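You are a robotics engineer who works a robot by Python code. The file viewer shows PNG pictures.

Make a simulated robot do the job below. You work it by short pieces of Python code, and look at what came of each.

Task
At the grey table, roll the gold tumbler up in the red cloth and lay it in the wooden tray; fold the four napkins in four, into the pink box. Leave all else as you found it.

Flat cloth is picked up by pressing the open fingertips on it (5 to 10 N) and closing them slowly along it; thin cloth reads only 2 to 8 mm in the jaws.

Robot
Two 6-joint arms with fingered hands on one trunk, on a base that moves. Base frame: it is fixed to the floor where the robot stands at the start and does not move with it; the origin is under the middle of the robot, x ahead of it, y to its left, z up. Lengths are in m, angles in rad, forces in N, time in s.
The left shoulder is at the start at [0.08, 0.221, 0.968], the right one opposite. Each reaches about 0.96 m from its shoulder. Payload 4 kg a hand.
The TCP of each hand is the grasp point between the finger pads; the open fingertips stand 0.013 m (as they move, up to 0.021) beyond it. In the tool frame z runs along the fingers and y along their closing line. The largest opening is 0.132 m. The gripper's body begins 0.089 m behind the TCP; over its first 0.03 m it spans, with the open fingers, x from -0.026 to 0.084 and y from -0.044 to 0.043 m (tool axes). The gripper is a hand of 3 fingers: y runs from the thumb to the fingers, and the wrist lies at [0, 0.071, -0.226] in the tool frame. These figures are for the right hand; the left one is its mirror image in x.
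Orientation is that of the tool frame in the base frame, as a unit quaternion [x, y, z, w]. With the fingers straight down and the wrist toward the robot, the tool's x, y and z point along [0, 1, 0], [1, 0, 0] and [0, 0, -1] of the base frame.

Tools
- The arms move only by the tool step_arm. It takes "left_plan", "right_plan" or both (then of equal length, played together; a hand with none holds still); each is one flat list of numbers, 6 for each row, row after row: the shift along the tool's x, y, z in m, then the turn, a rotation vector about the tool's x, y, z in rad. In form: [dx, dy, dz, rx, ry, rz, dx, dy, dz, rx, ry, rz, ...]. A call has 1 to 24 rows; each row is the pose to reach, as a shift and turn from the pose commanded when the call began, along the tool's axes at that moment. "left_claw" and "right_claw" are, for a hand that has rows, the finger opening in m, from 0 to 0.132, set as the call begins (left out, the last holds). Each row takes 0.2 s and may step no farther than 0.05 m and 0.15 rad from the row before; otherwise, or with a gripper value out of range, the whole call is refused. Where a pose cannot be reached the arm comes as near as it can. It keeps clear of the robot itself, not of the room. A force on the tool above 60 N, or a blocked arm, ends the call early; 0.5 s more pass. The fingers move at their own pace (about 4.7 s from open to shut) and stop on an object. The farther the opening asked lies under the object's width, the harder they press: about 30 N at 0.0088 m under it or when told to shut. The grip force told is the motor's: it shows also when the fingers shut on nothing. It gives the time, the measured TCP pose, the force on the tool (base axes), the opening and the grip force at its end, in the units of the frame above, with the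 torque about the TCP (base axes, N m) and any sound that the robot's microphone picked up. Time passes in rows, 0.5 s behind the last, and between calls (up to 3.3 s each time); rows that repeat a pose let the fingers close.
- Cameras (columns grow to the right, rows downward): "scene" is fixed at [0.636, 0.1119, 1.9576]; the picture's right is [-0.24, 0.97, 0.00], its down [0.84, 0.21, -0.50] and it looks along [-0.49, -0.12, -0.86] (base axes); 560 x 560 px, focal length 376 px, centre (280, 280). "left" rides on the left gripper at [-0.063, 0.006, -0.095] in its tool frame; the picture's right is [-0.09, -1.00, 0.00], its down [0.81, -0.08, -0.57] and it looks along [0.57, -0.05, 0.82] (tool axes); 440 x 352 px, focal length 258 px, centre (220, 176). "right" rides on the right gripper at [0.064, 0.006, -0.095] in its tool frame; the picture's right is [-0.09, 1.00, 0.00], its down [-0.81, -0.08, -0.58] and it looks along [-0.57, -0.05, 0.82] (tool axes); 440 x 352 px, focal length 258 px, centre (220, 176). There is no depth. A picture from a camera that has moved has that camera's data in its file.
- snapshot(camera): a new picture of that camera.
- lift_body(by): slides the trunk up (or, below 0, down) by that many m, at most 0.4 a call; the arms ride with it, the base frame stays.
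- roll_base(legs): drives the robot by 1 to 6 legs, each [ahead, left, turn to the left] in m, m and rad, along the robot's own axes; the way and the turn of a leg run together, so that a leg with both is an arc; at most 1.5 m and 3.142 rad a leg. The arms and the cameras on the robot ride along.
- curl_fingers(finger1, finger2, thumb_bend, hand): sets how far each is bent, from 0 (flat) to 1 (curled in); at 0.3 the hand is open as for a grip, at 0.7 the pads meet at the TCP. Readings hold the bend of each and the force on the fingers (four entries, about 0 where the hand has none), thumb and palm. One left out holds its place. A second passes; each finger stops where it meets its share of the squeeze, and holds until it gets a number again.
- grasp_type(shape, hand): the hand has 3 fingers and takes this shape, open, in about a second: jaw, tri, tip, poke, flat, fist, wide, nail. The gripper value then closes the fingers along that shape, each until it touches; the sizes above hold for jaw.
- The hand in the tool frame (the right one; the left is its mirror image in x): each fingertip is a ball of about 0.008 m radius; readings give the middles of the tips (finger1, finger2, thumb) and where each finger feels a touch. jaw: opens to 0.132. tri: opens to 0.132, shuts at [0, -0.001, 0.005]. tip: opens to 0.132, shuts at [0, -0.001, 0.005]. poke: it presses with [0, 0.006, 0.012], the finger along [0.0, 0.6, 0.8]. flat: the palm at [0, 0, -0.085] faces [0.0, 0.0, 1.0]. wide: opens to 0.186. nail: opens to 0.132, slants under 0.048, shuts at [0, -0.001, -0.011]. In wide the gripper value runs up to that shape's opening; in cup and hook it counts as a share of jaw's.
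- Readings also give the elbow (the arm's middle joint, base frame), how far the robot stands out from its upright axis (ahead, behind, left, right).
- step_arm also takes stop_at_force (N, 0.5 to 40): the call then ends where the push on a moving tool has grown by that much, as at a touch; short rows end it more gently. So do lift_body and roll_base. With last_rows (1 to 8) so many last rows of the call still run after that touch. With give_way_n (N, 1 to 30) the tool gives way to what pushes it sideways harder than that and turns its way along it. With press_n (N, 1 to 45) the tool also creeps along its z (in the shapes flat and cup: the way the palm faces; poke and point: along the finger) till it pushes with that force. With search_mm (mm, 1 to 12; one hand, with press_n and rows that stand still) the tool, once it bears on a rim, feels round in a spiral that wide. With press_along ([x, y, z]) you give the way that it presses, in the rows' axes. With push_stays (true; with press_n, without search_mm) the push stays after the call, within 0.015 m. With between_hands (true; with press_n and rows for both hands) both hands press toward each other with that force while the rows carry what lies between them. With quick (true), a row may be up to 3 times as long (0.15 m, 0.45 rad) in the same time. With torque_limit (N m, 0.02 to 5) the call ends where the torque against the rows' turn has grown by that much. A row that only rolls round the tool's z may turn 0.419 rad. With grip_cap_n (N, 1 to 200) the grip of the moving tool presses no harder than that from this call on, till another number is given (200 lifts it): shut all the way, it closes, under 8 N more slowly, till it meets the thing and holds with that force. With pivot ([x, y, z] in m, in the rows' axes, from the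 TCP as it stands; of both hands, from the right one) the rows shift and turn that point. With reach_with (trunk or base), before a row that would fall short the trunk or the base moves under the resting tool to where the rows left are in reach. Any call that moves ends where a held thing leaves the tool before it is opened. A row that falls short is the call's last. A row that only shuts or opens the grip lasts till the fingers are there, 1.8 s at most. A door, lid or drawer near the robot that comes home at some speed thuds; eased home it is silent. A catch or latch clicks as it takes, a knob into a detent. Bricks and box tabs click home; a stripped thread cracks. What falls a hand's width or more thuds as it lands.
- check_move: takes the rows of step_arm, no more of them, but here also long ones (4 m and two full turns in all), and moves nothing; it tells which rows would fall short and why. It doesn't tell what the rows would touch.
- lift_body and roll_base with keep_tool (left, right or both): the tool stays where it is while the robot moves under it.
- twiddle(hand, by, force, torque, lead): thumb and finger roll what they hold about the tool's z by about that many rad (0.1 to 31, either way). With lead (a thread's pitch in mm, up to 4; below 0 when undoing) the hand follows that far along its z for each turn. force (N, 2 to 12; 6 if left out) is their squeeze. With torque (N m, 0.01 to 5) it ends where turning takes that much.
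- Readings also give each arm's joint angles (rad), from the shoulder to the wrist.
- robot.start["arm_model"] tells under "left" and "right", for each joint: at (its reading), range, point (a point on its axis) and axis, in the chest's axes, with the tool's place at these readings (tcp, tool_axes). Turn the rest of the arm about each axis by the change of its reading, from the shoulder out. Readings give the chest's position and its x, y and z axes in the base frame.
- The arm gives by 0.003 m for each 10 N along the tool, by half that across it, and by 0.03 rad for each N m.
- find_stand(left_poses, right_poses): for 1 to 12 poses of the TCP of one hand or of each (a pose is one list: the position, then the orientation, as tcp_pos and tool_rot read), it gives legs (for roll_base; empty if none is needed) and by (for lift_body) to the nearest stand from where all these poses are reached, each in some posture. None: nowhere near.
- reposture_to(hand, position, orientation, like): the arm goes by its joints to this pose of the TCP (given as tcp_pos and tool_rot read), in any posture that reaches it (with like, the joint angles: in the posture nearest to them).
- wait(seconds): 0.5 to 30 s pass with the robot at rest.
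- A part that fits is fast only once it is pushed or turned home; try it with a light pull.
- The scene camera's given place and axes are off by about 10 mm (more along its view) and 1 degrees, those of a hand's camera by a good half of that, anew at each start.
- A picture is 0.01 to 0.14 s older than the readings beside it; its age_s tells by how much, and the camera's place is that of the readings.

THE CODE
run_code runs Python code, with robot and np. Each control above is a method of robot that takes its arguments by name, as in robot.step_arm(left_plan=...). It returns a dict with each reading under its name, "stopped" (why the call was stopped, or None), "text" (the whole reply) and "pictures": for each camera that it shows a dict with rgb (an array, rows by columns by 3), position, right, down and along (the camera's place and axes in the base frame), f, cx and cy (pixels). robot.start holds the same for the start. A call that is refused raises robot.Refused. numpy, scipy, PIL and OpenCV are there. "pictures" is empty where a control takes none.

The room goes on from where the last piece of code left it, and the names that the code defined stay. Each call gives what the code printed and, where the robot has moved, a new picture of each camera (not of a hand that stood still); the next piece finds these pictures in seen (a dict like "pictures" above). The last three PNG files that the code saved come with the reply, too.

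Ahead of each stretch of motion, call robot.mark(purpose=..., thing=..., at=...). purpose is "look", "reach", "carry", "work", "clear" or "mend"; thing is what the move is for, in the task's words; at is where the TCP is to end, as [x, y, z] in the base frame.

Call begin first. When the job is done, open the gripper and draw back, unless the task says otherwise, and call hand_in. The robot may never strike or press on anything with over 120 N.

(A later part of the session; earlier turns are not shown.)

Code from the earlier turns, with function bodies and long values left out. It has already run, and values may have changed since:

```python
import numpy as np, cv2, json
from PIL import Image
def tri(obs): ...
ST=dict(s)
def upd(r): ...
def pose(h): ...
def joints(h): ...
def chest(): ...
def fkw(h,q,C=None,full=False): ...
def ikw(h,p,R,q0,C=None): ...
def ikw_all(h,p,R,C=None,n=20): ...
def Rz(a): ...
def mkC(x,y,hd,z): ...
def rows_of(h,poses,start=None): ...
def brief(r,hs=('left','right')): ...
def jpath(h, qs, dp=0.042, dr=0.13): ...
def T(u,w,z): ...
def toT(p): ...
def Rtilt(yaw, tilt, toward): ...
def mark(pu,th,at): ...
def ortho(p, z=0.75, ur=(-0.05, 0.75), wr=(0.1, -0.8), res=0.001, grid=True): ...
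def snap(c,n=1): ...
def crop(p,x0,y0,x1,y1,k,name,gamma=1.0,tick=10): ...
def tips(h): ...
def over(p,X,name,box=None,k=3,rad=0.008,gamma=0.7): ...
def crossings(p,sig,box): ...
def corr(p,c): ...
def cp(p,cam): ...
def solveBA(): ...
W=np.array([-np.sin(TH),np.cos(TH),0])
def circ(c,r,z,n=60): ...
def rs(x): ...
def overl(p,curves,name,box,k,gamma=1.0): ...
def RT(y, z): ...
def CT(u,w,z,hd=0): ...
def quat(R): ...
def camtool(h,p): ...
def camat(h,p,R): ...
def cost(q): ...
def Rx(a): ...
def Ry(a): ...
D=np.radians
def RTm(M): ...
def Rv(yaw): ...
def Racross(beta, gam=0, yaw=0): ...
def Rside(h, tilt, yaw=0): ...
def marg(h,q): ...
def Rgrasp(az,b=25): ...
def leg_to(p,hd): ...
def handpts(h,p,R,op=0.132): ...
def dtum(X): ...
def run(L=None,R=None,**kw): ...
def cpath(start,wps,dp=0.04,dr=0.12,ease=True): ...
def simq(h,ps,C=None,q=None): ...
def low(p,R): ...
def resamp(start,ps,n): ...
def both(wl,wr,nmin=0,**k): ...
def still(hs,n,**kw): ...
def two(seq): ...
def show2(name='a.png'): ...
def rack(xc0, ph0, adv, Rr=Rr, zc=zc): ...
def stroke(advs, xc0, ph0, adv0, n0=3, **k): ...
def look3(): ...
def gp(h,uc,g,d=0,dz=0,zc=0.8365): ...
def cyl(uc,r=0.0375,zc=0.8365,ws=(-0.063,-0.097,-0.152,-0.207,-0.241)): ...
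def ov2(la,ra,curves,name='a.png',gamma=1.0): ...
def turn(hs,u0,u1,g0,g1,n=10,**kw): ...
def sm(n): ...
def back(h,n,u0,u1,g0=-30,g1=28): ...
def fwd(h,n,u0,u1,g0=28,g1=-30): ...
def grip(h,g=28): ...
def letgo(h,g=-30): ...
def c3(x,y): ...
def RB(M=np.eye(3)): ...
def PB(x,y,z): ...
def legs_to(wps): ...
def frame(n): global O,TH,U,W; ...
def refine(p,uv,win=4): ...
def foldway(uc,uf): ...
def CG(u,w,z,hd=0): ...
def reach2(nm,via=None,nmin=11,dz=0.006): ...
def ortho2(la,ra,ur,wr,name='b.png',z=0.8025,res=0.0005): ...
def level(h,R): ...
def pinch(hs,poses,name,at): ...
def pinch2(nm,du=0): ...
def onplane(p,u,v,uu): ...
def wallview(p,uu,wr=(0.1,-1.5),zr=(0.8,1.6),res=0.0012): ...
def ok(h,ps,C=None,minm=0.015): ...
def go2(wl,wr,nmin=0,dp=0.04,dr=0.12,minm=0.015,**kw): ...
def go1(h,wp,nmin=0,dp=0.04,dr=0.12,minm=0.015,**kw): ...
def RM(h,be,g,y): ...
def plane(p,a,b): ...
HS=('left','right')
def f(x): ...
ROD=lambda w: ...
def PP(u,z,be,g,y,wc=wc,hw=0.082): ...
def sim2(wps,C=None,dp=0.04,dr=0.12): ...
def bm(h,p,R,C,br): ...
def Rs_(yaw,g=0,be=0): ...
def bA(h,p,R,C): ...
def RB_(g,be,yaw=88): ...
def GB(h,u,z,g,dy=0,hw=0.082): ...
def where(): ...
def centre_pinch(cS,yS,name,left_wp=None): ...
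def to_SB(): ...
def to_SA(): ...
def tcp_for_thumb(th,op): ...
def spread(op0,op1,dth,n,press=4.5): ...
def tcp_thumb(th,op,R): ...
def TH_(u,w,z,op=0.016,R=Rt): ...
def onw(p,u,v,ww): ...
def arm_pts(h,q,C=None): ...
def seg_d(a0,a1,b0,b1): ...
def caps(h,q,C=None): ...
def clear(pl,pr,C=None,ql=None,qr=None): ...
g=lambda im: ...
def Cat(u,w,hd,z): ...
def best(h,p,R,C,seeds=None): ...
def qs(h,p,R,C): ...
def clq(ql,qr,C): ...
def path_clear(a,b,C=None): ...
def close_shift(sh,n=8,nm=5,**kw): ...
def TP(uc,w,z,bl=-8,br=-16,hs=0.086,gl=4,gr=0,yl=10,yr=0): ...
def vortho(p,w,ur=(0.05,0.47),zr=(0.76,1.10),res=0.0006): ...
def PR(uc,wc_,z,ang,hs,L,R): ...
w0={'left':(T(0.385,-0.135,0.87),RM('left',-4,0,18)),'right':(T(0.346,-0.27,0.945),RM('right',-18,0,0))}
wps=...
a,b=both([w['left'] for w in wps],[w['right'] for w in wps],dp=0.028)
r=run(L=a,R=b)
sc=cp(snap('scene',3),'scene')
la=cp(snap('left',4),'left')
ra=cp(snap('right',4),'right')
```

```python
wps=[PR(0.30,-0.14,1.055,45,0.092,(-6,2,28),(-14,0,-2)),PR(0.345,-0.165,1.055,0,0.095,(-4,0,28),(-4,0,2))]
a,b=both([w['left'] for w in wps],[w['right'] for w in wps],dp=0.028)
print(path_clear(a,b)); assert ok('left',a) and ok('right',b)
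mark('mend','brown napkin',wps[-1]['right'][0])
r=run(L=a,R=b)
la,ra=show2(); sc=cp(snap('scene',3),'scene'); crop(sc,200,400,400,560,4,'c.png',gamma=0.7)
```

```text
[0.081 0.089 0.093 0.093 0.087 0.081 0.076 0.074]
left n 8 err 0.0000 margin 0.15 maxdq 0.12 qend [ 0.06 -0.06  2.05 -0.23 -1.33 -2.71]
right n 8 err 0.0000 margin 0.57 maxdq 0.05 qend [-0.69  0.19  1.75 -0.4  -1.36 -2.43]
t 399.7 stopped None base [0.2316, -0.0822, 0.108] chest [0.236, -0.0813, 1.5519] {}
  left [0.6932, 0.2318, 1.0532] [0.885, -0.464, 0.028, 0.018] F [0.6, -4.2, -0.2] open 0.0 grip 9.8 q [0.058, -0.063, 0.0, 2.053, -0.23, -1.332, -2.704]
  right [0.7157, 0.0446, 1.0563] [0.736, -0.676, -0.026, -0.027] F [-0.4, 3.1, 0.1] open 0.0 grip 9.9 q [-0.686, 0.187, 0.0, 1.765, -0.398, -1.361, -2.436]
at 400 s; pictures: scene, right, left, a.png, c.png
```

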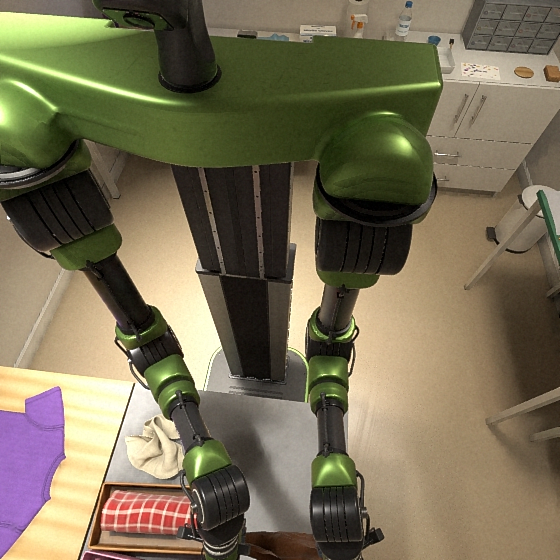

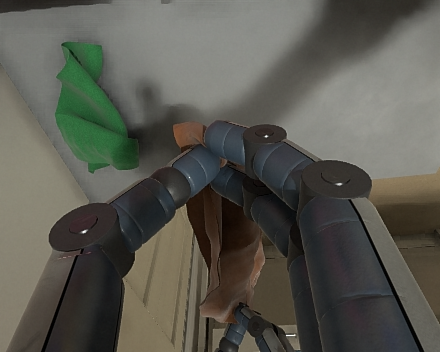

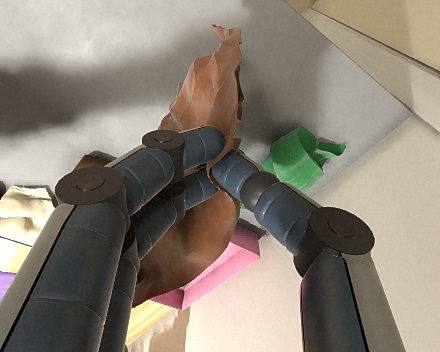

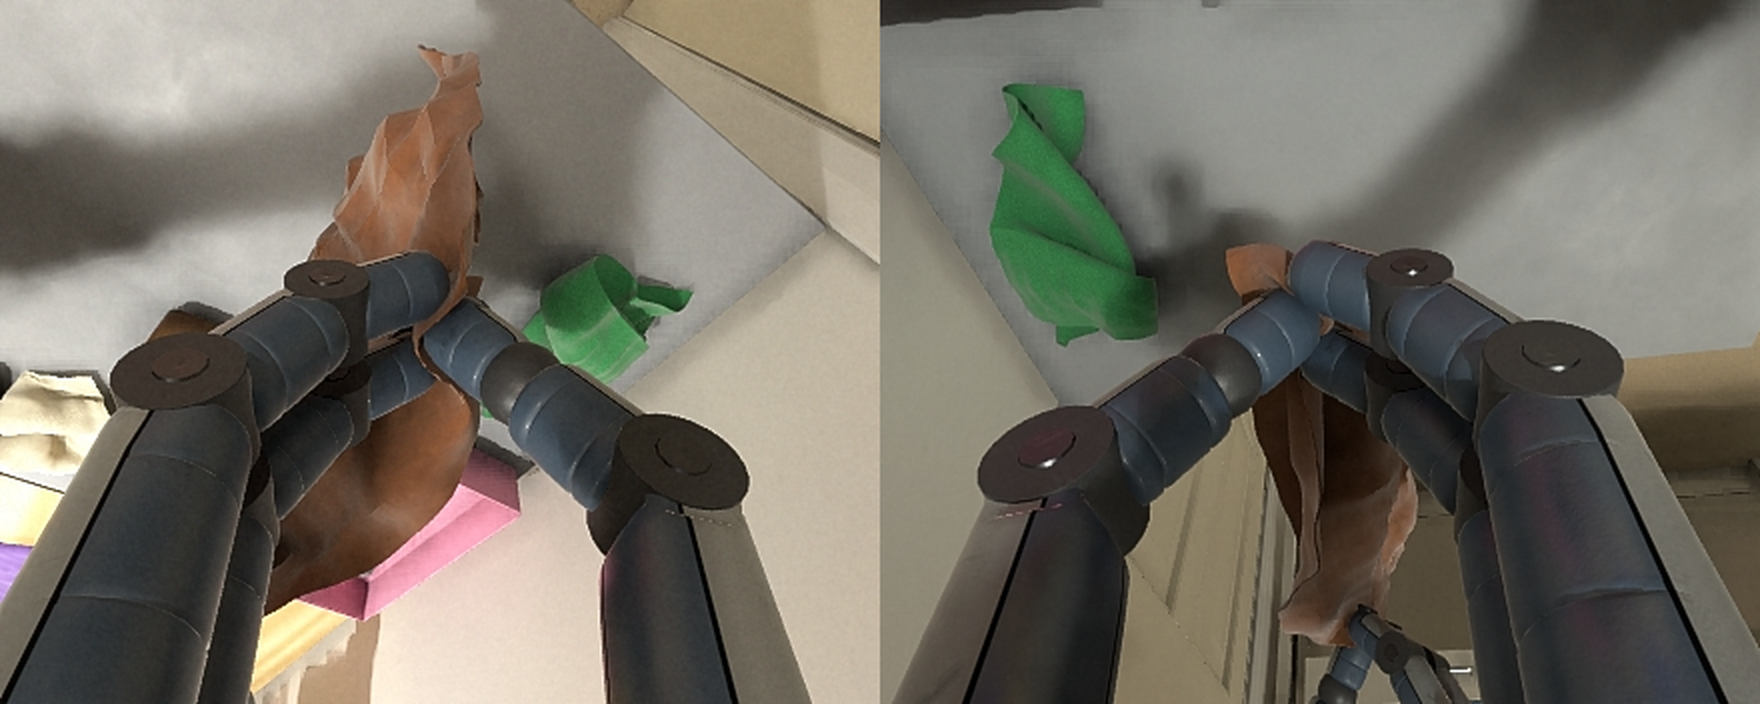

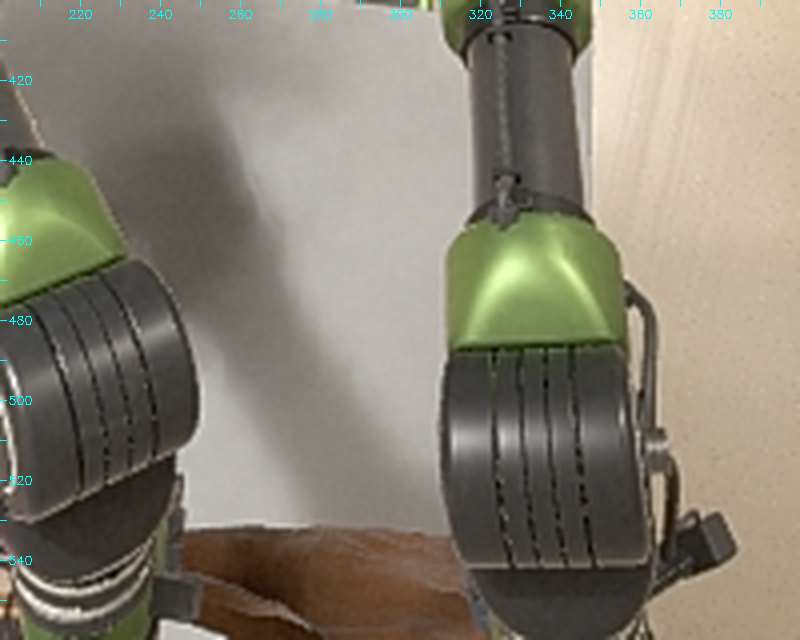

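```python
wl=[(T(0.33,-0.075,1.08),RM('left',-4,0,28)),(T(0.29,-0.08,1.145),RM('left',0,0,28))]
wr=[(T(0.338,-0.258,1.062),RM('right',-10,0,2)),(T(0.30,-0.30,1.04),RM('right',-35,0,4)),(T(0.255,-0.27,0.965),RM('right',-62,0,6))]
a,b=both(wl,wr,dp=0.03)
print(path_clear(a,b)); print(ok('left',a),ok('right',b))
q=joints('right')
for p,R in b: q,_=ikw('right',p,R,q)
print([ (toT(x0).round(3).tolist(),r_) for x0,x1,r_ in caps('right',q)])
```

```text
[0.095 0.129 0.158 0.178 0.187 0.194 0.203 0.211 0.209]
left n 9 err 0.0000 margin 0.21 maxdq 0.04 qend [-0.01 -0.07  2.36 -0.31 -1.65 -2.77]
right n 9 err 0.0262 margin 0.00 maxdq 0.33 qend [-0.38 -0.3   1.65  1.09 -0.35 -3.  ]
True False
[([-0.069, -0.552, 1.552], 0.06), ([-0.139, -0.58, 1.183], 0.05), ([-0.047, -0.544, 1.122], 0.045), ([0.164, -0.461, 1.071], 0.055), ([0.214, -0.418, 1.046], 0.045), ([0.243, -0.384, 1.027], 0.04), ([0.212, -0.343, 1.012], 0.025), ([0.282, -0.353, 1.008], 0.014), ([0.207, -0.297, 0.991], 0.02), ([0.296, -0.309, 0.986], 0.01), ([0.242, -0.378, 0.991], 0.02)]
at 400 s; pictures: none, as the robot has not moved
```

```python
C0=chest()
def track(h,wps,C=None,q=None,start=None):
    q=joints(h) if q is None else q; mm=9; w=0; m5=9
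    for p,R in cpath(start or pose(h),wps,dp=0.03,dr=0.08):
        q,e=ikw(h,p,R,q,C); mm=min(mm,marg(h,q)); w=max(w,e); m5=min(m5,abs(q[4]))
    return (round(float(mm),2) if w<1e-3 else -1),round(float(m5),2),q
for (u,w,z) in ((0.27,-0.17,0.94),(0.35,-0.15,0.94),(0.35,-0.15,0.98),(0.2,-0.15,0.94)):
  print(u,w,z)
  for be in (-45,-60,-75):
    print('  ',be,[((g_,y),track('right',[(T(u,w,z),RM('right',be,g_,y))])[:2]) for g_ in (-20,0,20) for y in (0,20,40)])
```

```text
0.27 -0.17 0.94
   -45 [((-20, 0), (0.6, 0.78)), ((-20, 20), (0.64, 0.76)), ((-20, 40), (0.65, 0.94)), ((0, 0), (0.61, 0.46)), ((0, 20), (0.64, 0.67)), ((0, 40), (0.66, 1.05)), ((20, 0), (0.61, 0.21)), ((20, 20), (0.65, 0.73)), ((20, 40), (0.66, 1.07))]
   -60 [((-20, 0), (0.55, 0.56)), ((-20, 20), (0.63, 0.43)), ((-20, 40), (0.65, 0.73)), ((0, 0), (0.13, 0.23)), ((0, 20), (0.63, 0.38)), ((0, 40), (0.65, 0.85)), ((20, 0), (-1, 0.03)), ((20, 20), (0.63, 0.48)), ((20, 40), (0.65, 0.88))]
   -75 [((-20, 0), (0.03, 0.4)), ((-20, 20), (0.62, 0.13)), ((-20, 40), (0.64, 0.63)), ((0, 0), (-1, 0.29)), ((0, 20), (0.62, 0.22)), ((0, 40), (0.64, 0.68)), ((20, 0), (-1, 0.2)), ((20, 20), (0.34, 0.27)), ((20, 40), (0.64, 0.68))]
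0.35 -0.15 0.94
   -45 [((-20, 0), (0.6, 0.74)), ((-20, 20), (0.63, 0.71)), ((-20, 40), (0.65, 0.86)), ((0, 0), (0.6, 0.44)), ((0, 20), (0.64, 0.57)), ((0, 40), (0.66, 0.93)), ((20, 0), (0.6, 0.1)), ((20, 20), (0.64, 0.6)), ((20, 40), (0.66, 0.98))]
   -60 [((-20, 0), (0.4, 0.55)), ((-20, 20), (0.62, 0.4)), ((-20, 40), (0.64, 0.63)), ((0, 0), (-1, 0.27)), ((0, 20), (0.63, 0.27)), ((0, 40), (0.64, 0.74)), ((20, 0), (-1, 0.16)), ((20, 20), (0.62, 0.37)), ((20, 40), (0.65, 0.79))]
   -75 [((-20, 0), (-1, 0.44)), ((-20, 20), (0.62, 0.04)), ((-20, 40), (0.64, 0.52)), ((0, 0), (-1, 0.33)), ((0, 20), (0.32, 0.14)), ((0, 40), (0.64, 0.58)), ((20, 0), (-1, 0.26)), ((20, 20), (0.12, 0.19)), ((20, 40), (0.63, 0.6))]
0.35 -0.15 0.98
   -45 [((-20, 0), (0.6, 0.86)), ((-20, 20), (0.63, 0.83)), ((-20, 40), (0.64, 0.97)), ((0, 0), (0.6, 0.56)), ((0, 20), (0.64, 0.68)), ((0, 40), (0.66, 1.0)), ((20, 0), (0.6, 0.21)), ((20, 20), (0.64, 0.63)), ((20, 40), (0.66, 1.03))]
   -60 [((-20, 0), (0.56, 0.65)), ((-20, 20), (0.62, 0.52)), ((-20, 40), (0.64, 0.72)), ((0, 0), (0.22, 0.35)), ((0, 20), (0.62, 0.35)), ((0, 40), (0.64, 0.79)), ((20, 0), (-1, 0.16)), ((20, 20), (0.62, 0.39)), ((20, 40), (0.64, 0.82))]
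   -75 [((-20, 0), (0.2, 0.48)), ((-20, 20), (0.62, 0.18)), ((-20, 40), (0.63, 0.58)), ((0, 0), (-1, 0.35)), ((0, 20), (0.61, 0.15)), ((0, 40), (0.63, 0.62)), ((20, 0), (-1, 0.29)), ((20, 20), (0.23, 0.19)), ((20, 40), (0.63, 0.62))]
0.2 -0.15 0.94
   -45 [((-20, 0), (0.62, 0.76)), ((-20, 20), (0.65, 0.8)), ((-20, 40), (0.66, 1.05)), ((0, 0), (0.62, 0.49)), ((0, 20), (0.66, 0.82)), ((0, 40), (0.62, 1.15)), ((20, 0), (0.62, 0.42)), ((20, 20), (0.62, 0.89)), ((20, 40), (0.49, 1.15))]
   -60 [((-20, 0), (0.61, 0.47)), ((-20, 20), (0.64, 0.5)), ((-20, 40), (0.65, 0.9)), ((0, 0), (0.61, 0.14)), ((0, 20), (0.64, 0.59)), ((0, 40), (0.58, 0.97)), ((20, 0), (0.39, 0.15)), ((20, 20), (0.63, 0.65)), ((20, 40), (0.49, 0.98))]
   -75 [((-20, 0), (0.17, 0.24)), ((-20, 20), (0.63, 0.33)), ((-20, 40), (0.63, 0.77)), ((0, 0), (-1, 0.15)), ((0, 20), (0.63, 0.4)), ((0, 40), (0.55, 0.8)), ((20, 0), (0.39, 0.07)), ((20, 20), (0.62, 0.43)), ((20, 40), (0.5, 0.8))]
at 400 s; pictures: none, as the robot has not moved
```

```python
wl=[(T(0.335,-0.078,1.075),RM('left',-4,0,28)),(T(0.30,-0.09,1.15),RM('left',0,0,24))]
wr=[(T(0.342,-0.254,1.06),RM('right',-8,0,4)),(T(0.30,-0.29,1.045),RM('right',-32,0,16)),(T(0.25,-0.255,0.975),RM('right',-56,0,24))]
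a,b=both(wl,wr,dp=0.03)
a=[(pose('left')[0]-W*0.003,pose('left')[1])]*2+a; b=[(pose('right')[0]+W*0.003,pose('right')[1])]*2+b
print(path_clear(a,b)); assert ok('left',a) and ok('right',b)
mark('mend','brown napkin',wr[-1][0])
r=run(L=a,R=b,right_claw=0.06)
la,ra=show2(); sc=cp(snap('scene',3),'scene'); crop(sc,200,400,400,560,4,'c.png',gamma=0.7)
```

```text
[0.068 0.068 0.083 0.109 0.138 0.153 0.161 0.17  0.181 0.191 0.198]
left n 11 err 0.0000 margin 0.19 maxdq 0.04 qend [-0.02 -0.04  2.34 -0.28 -1.65 -2.81]
right n 11 err 0.0000 margin 0.54 maxdq 0.36 qend [-0.72 -0.36  1.79 -0.81 -0.45 -1.07]
t 404.0 stopped None base [0.2316, -0.0823, 0.108] chest [0.235, -0.0822, 1.5519] {}
  left [0.6496, 0.2102, 1.1503] [0.869, -0.495, 0.0, 0.0] F [0.6, -0.2, -0.5] open 0.0 grip 9.8 q [-0.019, -0.045, 0.0, 2.349, -0.279, -1.651, -2.817]
  right [0.6202, 0.0378, 0.9742] [-0.525, 0.712, 0.276, 0.376] F [-1.1, -2.7, -2.3] open 0.0596 grip 0.0 q [-0.719, -0.363, 0.0, 1.792, -0.798, -0.456, -1.084]
at 405 s; pictures: scene, right, left, a.png, c.png
```

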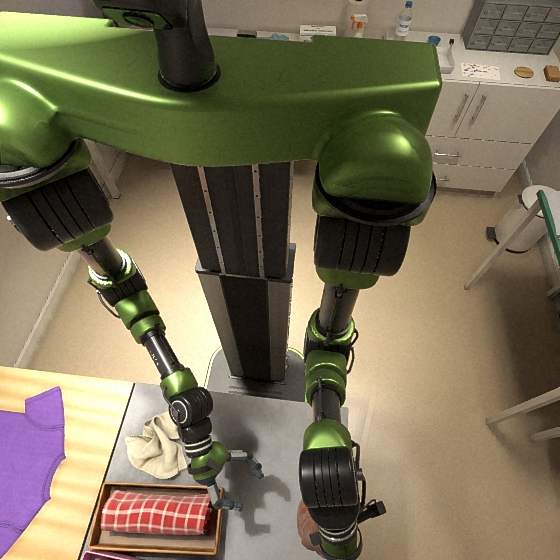

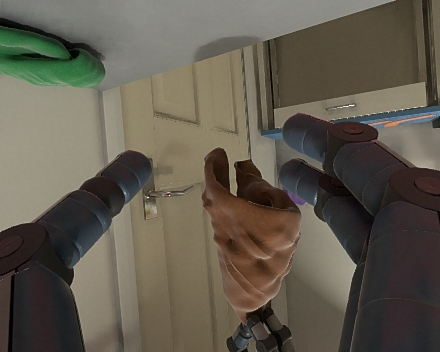

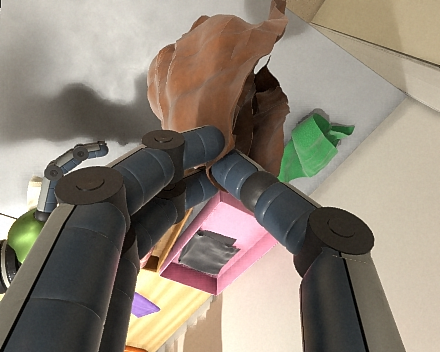

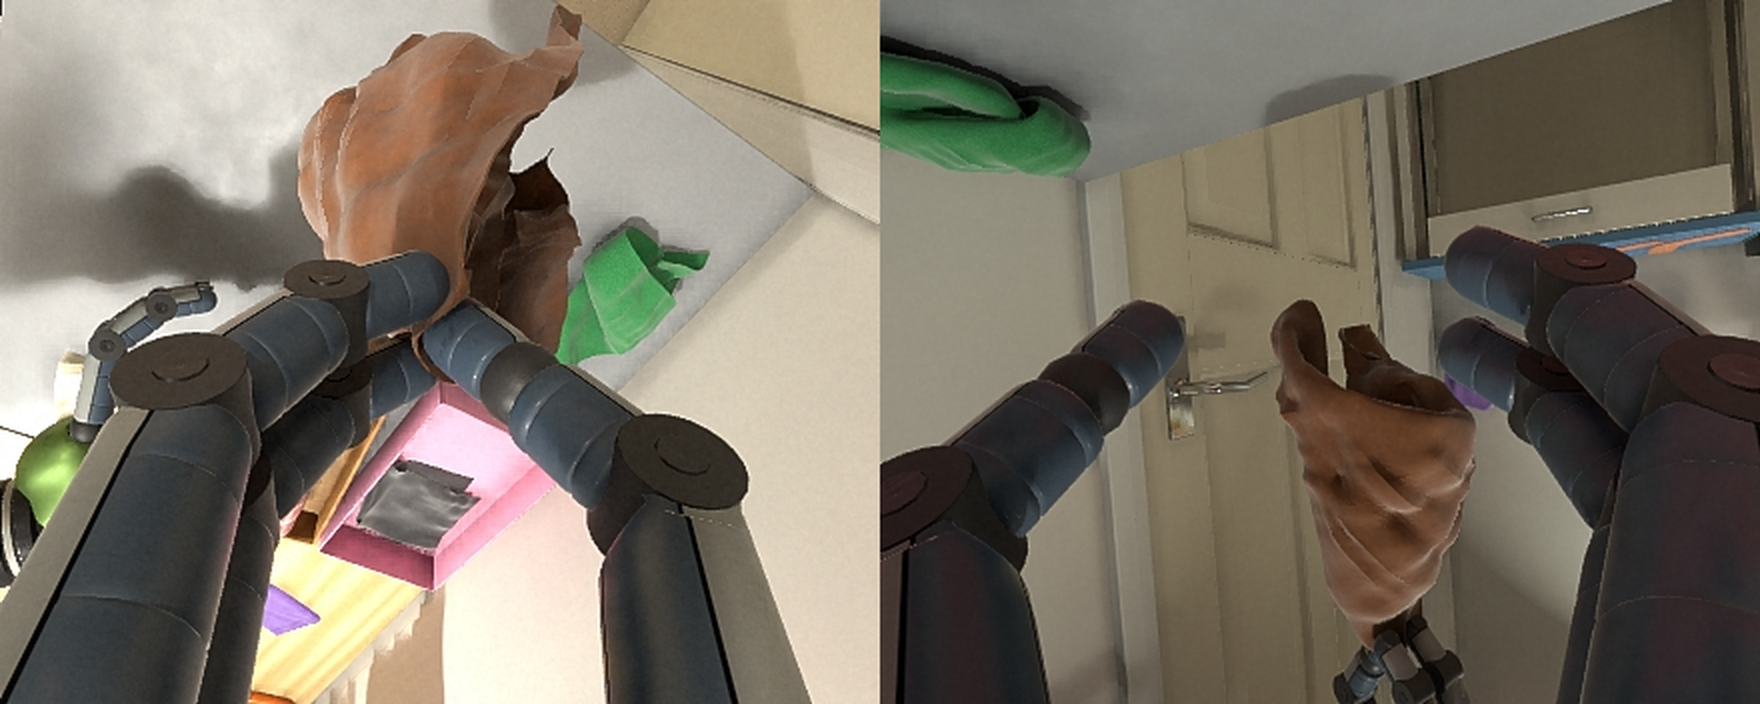

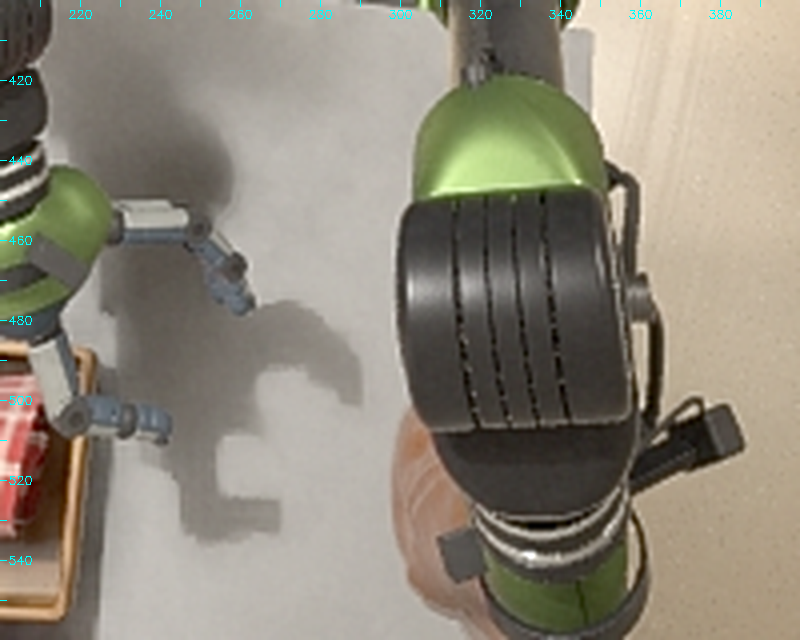

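```python
la=cp(snap('left',4),'left'); ra=cp(snap('right',4),'right')
crop(la,130,0,330,200,6,'a.png',gamma=0.6); crop(ra,180,130,320,352,6,'b.png',gamma=0.5)
for l_ in [(275,75),(278,2),(290,8),(255,87),(205,18),(150,85),(290,120)]:
    print(l_,[(r_,toT(tri([(la,*l_),(ra,*r_)])[0]).round(3).tolist(),tri([(la,*l_),(ra,*r_)])[1][1]) for r_ in [(215,149),(243,161),(203,205),(296,210)]])
```

```text
(275, 75) [((215, 149), [0.355, -0.063, 0.947], [-2.3, 0.9]), ((243, 161), [0.335, -0.055, 0.97], [-12.2, 5.1]), ((203, 205), [0.355, -0.066, 1.012], [12.7, -5.4]), ((296, 210), [0.294, -0.043, 1.041], [-27.3, 9.8])]
(278, 2) [((215, 149), [0.345, -0.02, 0.94], [17.8, -3.7]), ((243, 161), [0.326, -0.012, 0.962], [5.6, -1.3]), ((203, 205), [0.345, -0.034, 1.015], [29.8, -6.1]), ((296, 210), [0.285, -0.01, 1.038], [-14.7, 2.8])]
(290, 8) [((215, 149), [0.354, -0.015, 0.939], [13.6, -3.3]), ((243, 161), [0.333, -0.009, 0.963], [1.9, -0.5]), ((203, 205), [0.352, -0.031, 1.015], [26.4, -6.3]), ((296, 210), [0.29, -0.008, 1.04], [-17.3, 4.0])]
(255, 87) [((215, 149), [0.343, -0.084, 0.949], [-2.1, 0.8]), ((243, 161), [0.325, -0.075, 0.97], [-12.0, 4.9]), ((203, 205), [0.345, -0.083, 1.009], [12.9, -5.5]), ((296, 210), [0.289, -0.058, 1.038], [-27.3, 9.2])]
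(205, 18) [((215, 149), [0.301, -0.073, 0.948], [34.0, -3.8]), ((243, 161), [0.289, -0.062, 0.965], [20.5, -2.2]), ((203, 205), [0.31, -0.075, 1.011], [42.8, -5.4]), ((296, 210), [0.263, -0.046, 1.029], [-3.6, 0.2])]
(150, 85) [((215, 149), [0.269, -0.155, 0.955], [36.4, -6.4]), ((243, 161), [0.262, -0.142, 0.968], [22.8, -3.2]), ((203, 205), [0.28, -0.146, 0.999], [44.6, -9.8]), ((296, 210), [0.247, -0.115, 1.017], [-1.8, 0.0])]
(290, 120) [((215, 149), [0.371, -0.081, 0.961], [-19.3, 12.1]), ((243, 161), [0.348, -0.073, 0.983], [-27.0, 16.7]), ((203, 205), [0.37, -0.079, 1.018], [-2.3, 1.4]), ((296, 210), [0.303, -0.055, 1.052], [-36.7, 20.4])]
at 406 s; pictures: a.png, b.png
```

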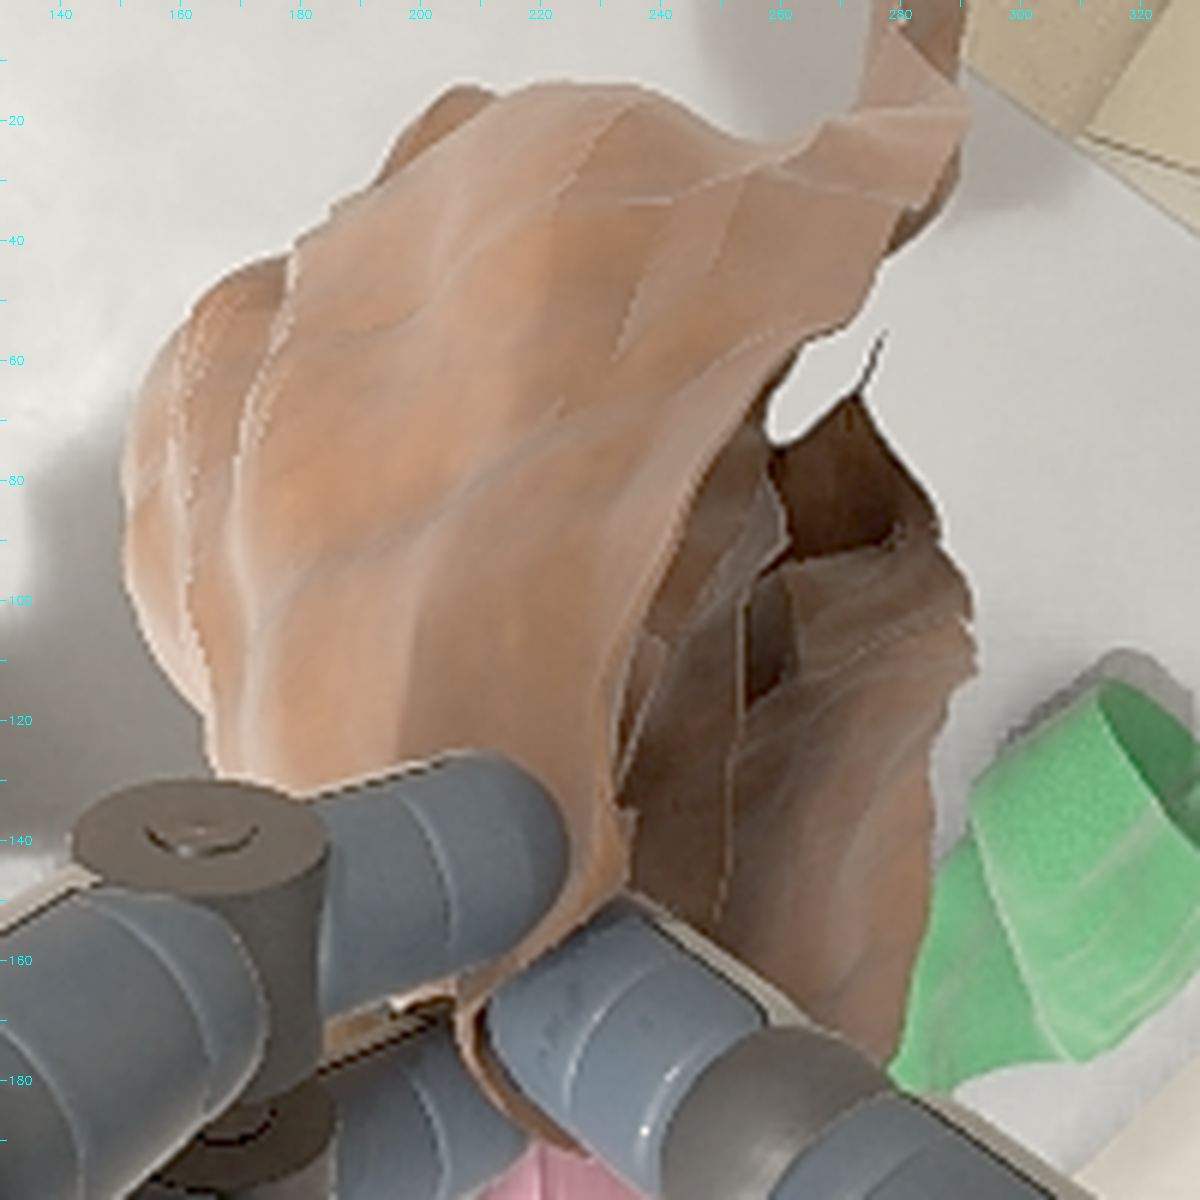

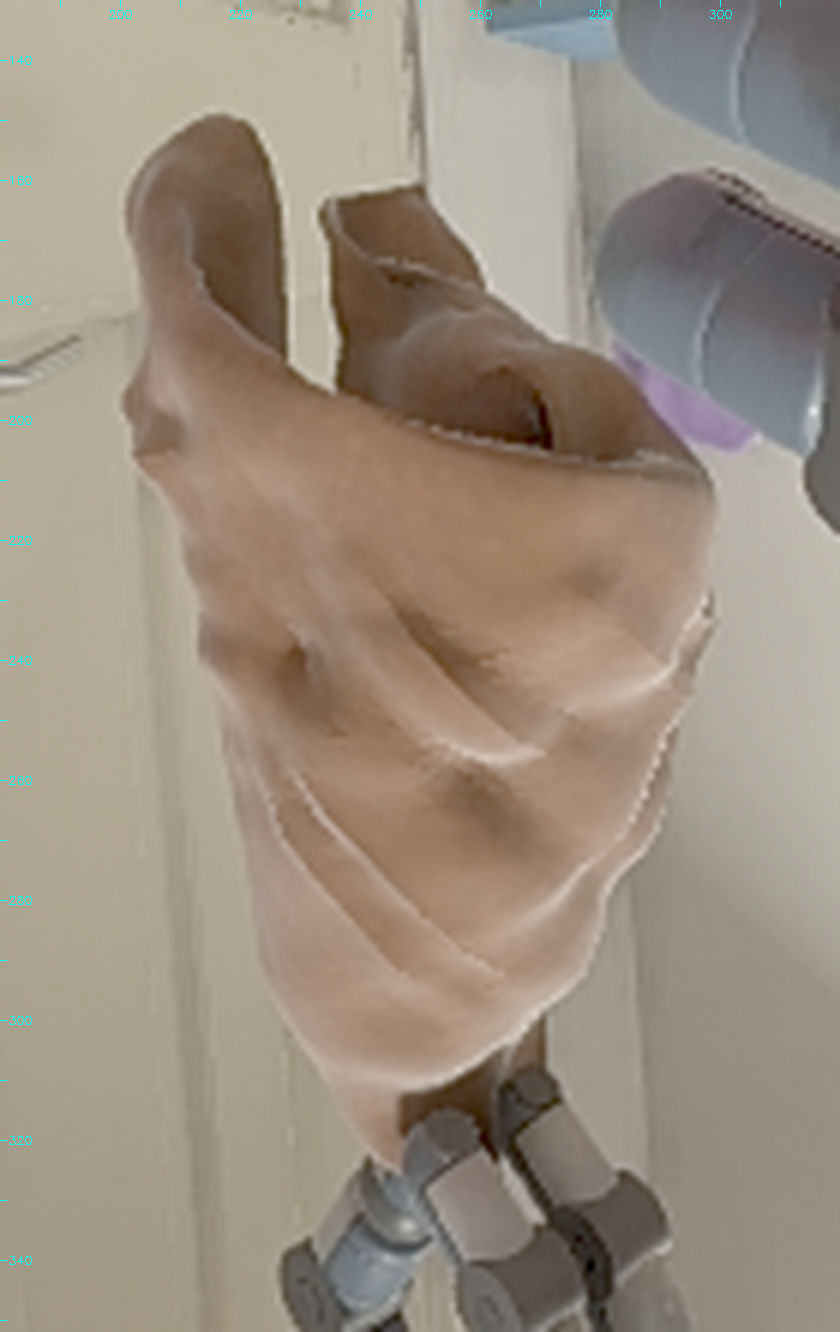

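```python
Rr=RM('right',-80,0,28)
wr=[(T(0.285,-0.19,0.957),RM('right',-72,0,28)),(T(0.325,-0.125,0.955),Rr)]
b=cpath(pose('right'),wr,dp=0.03)
print(path_clear([pose('left')]*len(b),b)); assert ok('right',b)
mark('mend','brown napkin',T(0.355,-0.068,0.96))
ra0=ra; la0=la
r=run(R=b,right_claw=0.044)
la,ra=show2()
```

```text
[0.189 0.179 0.169 0.159 0.15  0.147]
right n 6 err 0.0000 margin 0.76 maxdq 0.45 qend [-0.86  0.06  1.05 -2.1  -0.56  0.56]
t 408.6 stopped None base [0.2316, -0.0822, 0.108] chest [0.2356, -0.0813, 1.5519] {}
  right [0.6805, 0.1768, 0.9553] [-0.43, 0.633, 0.363, 0.532] F [-1.3, -3.7, -3.3] open 0.0445 grip 0.1 q [-0.866, 0.052, 0.0, 1.061, -2.098, -0.567, 0.564]
at 409 s; pictures: scene, right, a.png
```

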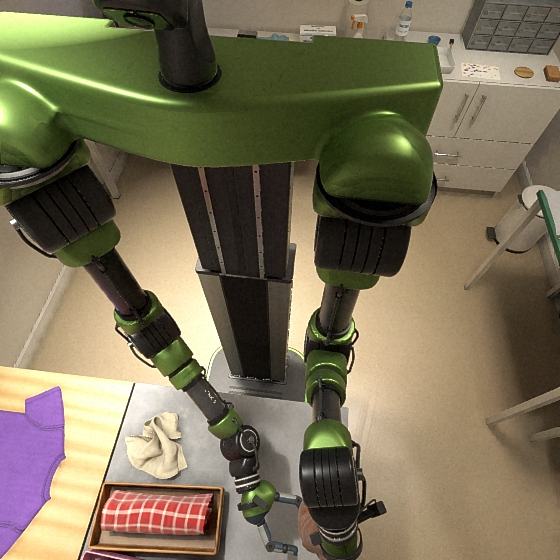

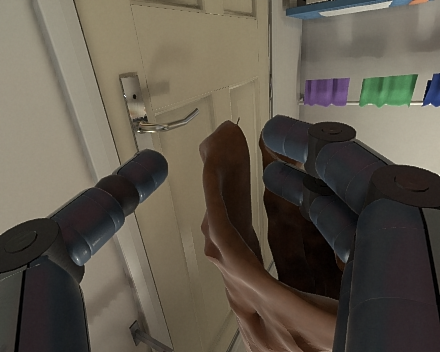

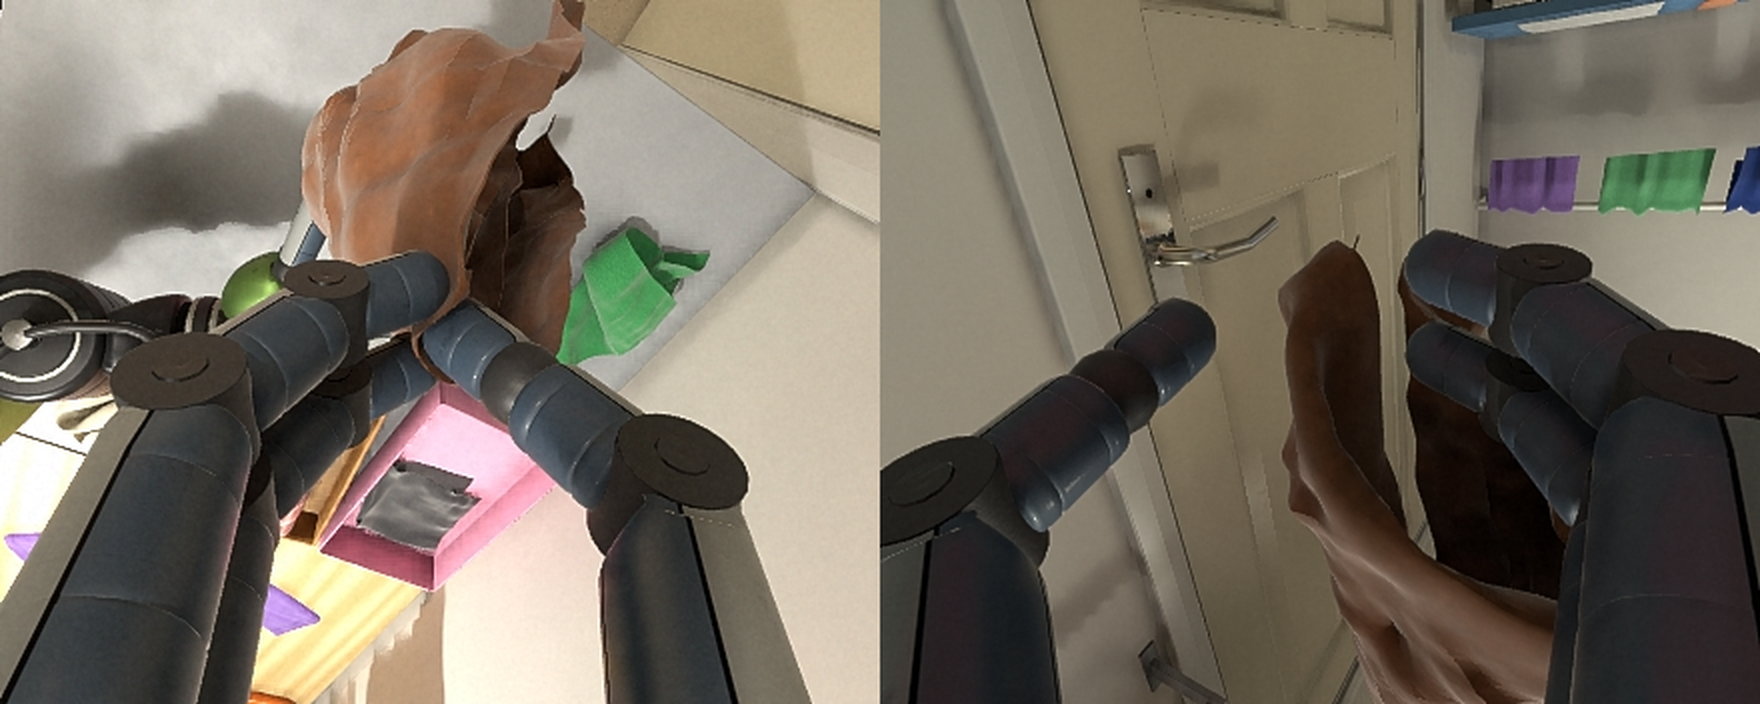

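```python
for l_,r_ in [((274,68),(230,121)),((277,58),(238,118)),((287,90),(201,147)),((258,77),(222,175))]:
    X,e=tri([(la,*l_),(ra,*r_)]); print(toT(X).round(3),e)
X,e=tri([(ra0,216,149),(ra,230,121)]); print('rr',toT(X).round(3),e)
print(toT(tips('right')).round(3))
for z in (0,):
    C=chest(); print(track('right',[(T(0.357,-0.066,0.962),RM('right',-80,0,28))]))
```

```text
[ 0.352 -0.058  0.953] [[0.3, 0.8], [1.1, -0.5]]
[ 0.349 -0.049  0.953] [[0.7, 1.5], [2.1, -0.8]]
[ 0.372 -0.068  0.97 ] [[0.2, 0.9], [1.2, -0.6]]
[ 0.342 -0.076  0.98 ] [[2.9, 9.6], [13.2, -5.9]]
rr [ 0.343 -0.076  0.948] [[0.0, 0.0], [-0.2, 0.0]]
[[ 0.301 -0.108  0.943]
 [ 0.303 -0.104  0.966]
 [ 0.355 -0.137  0.955]]
(0.75, 0.58, array([-0.8987,  0.2598,  0.8067, -2.1159, -0.6131,  0.6023]))
at 409 s; pictures: none, as the robot has not moved
```

```python
Rr=RM('right',-80,0,28)
b=cpath(pose('right'),[(T(0.345,-0.092,0.958),Rr),(T(0.358,-0.069,0.967),Rr)],dp=0.025)
assert ok('right',b)
r=run(R=b)
r=still(['right'],9,right_claw=0.0,grip_cap_n=10); print(ST['right_fingertips'])
la,ra=show2()
```

```text
right n 4 err 0.0000 margin 0.76 maxdq 0.07 qend [-0.89  0.24  0.85 -2.09 -0.59  0.57]
t 410.1 stopped None base [0.2316, -0.0822, 0.108] chest [0.2357, -0.0811, 1.5519] {}
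  right [0.7058, 0.236, 0.9662] [-0.43, 0.633, 0.363, 0.532] F [-0.9, -3.6, -3.3] open 0.0445 grip 0.0 q [-0.895, 0.236, 0.0, 0.857, -2.089, -0.6, 0.571]
t 414.5 stopped None base [0.2316, -0.0822, 0.108] chest [0.2357, -0.0811, 1.5519] {}
  right [0.7058, 0.2362, 0.9663] [-0.43, 0.633, 0.363, 0.532] F [-0.9, -3.5, -3.4] open 0.0 grip 10.7 q [-0.895, 0.236, 0.0, 0.859, -2.089, -0.6, 0.569]
[[0.012, 0.0037, 0.0069], [-0.0125, -0.0003, 0.005], [0.0001, -0.0059, 0.005]]
at 415 s; pictures: scene, right, a.png
```

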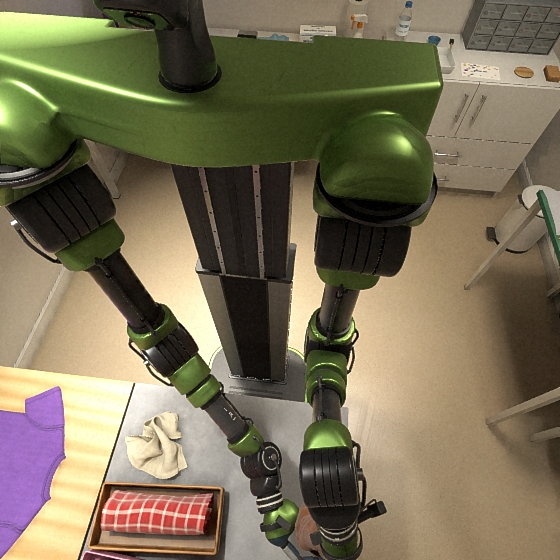

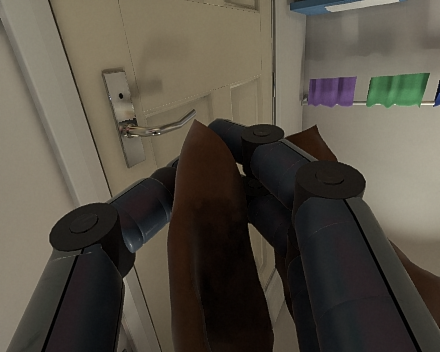

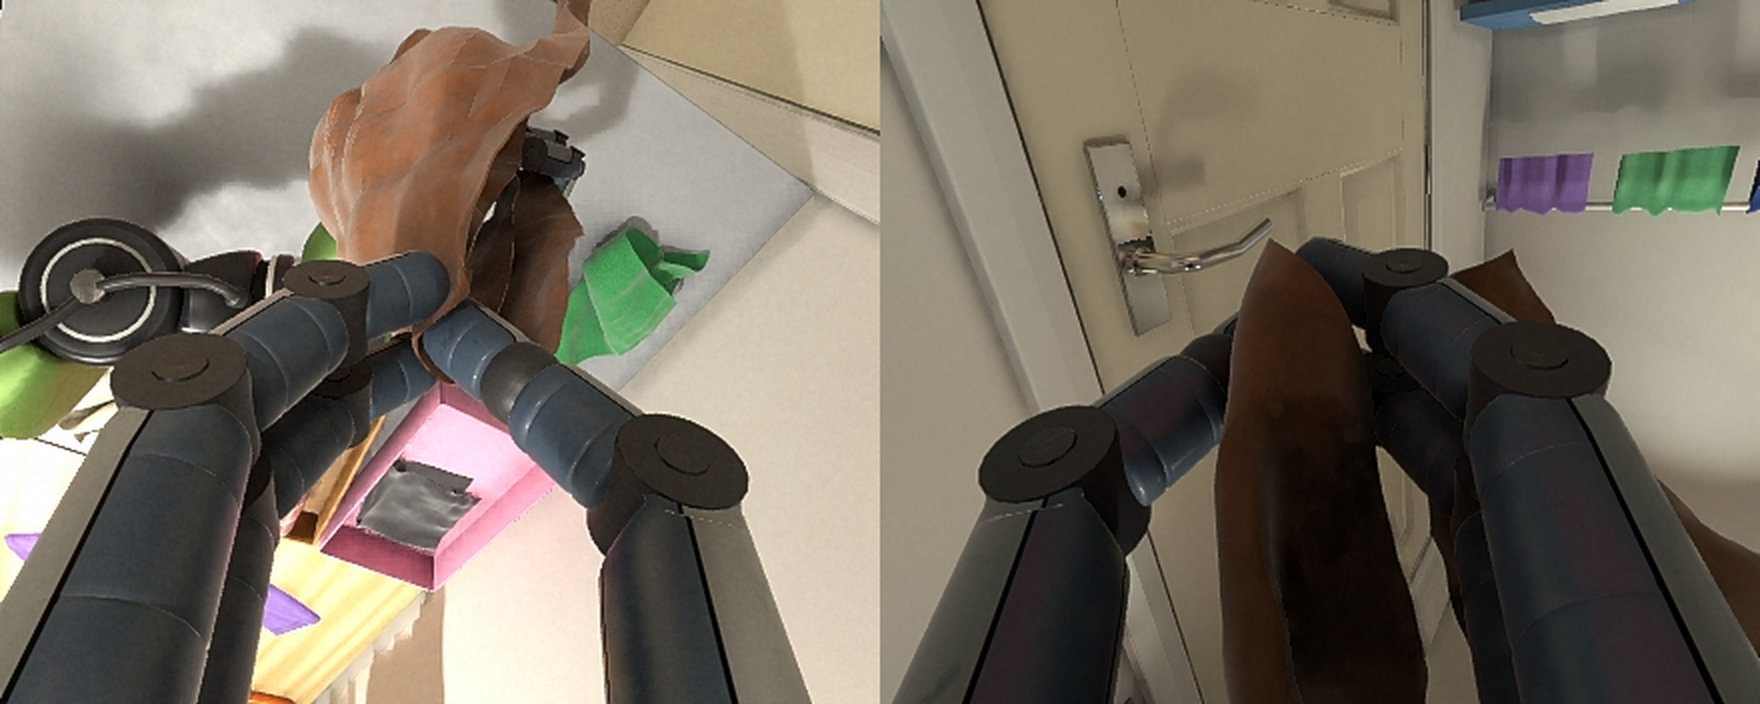

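```python
p,R=pose('right')
b=[(p,Rr)]*3+[(p-Rr[:,2]*d,Rr) for d in (0.008,0.016,0.022,0.025)]
r=run(R=b,right_claw=0.028)
la,ra=show2()
crop(la,220,30,320,140,8,'b.png',gamma=0.5); crop(ra,130,80,330,260,5,'c.png',gamma=0.5)
```

```text
t 416.5 stopped None base [0.2316, -0.0822, 0.108] chest [0.2356, -0.0813, 1.5519] {}
  right [0.697, 0.2128, 0.9707] [-0.433, 0.634, 0.36, 0.53] F [-1.0, -3.1, -3.0] open 0.028 grip 0.0 q [-0.883, 0.141, 0.0, 1.009, -2.019, -0.564, 0.473]
at 417 s; pictures: scene, right, a.png, b.png, c.png
```

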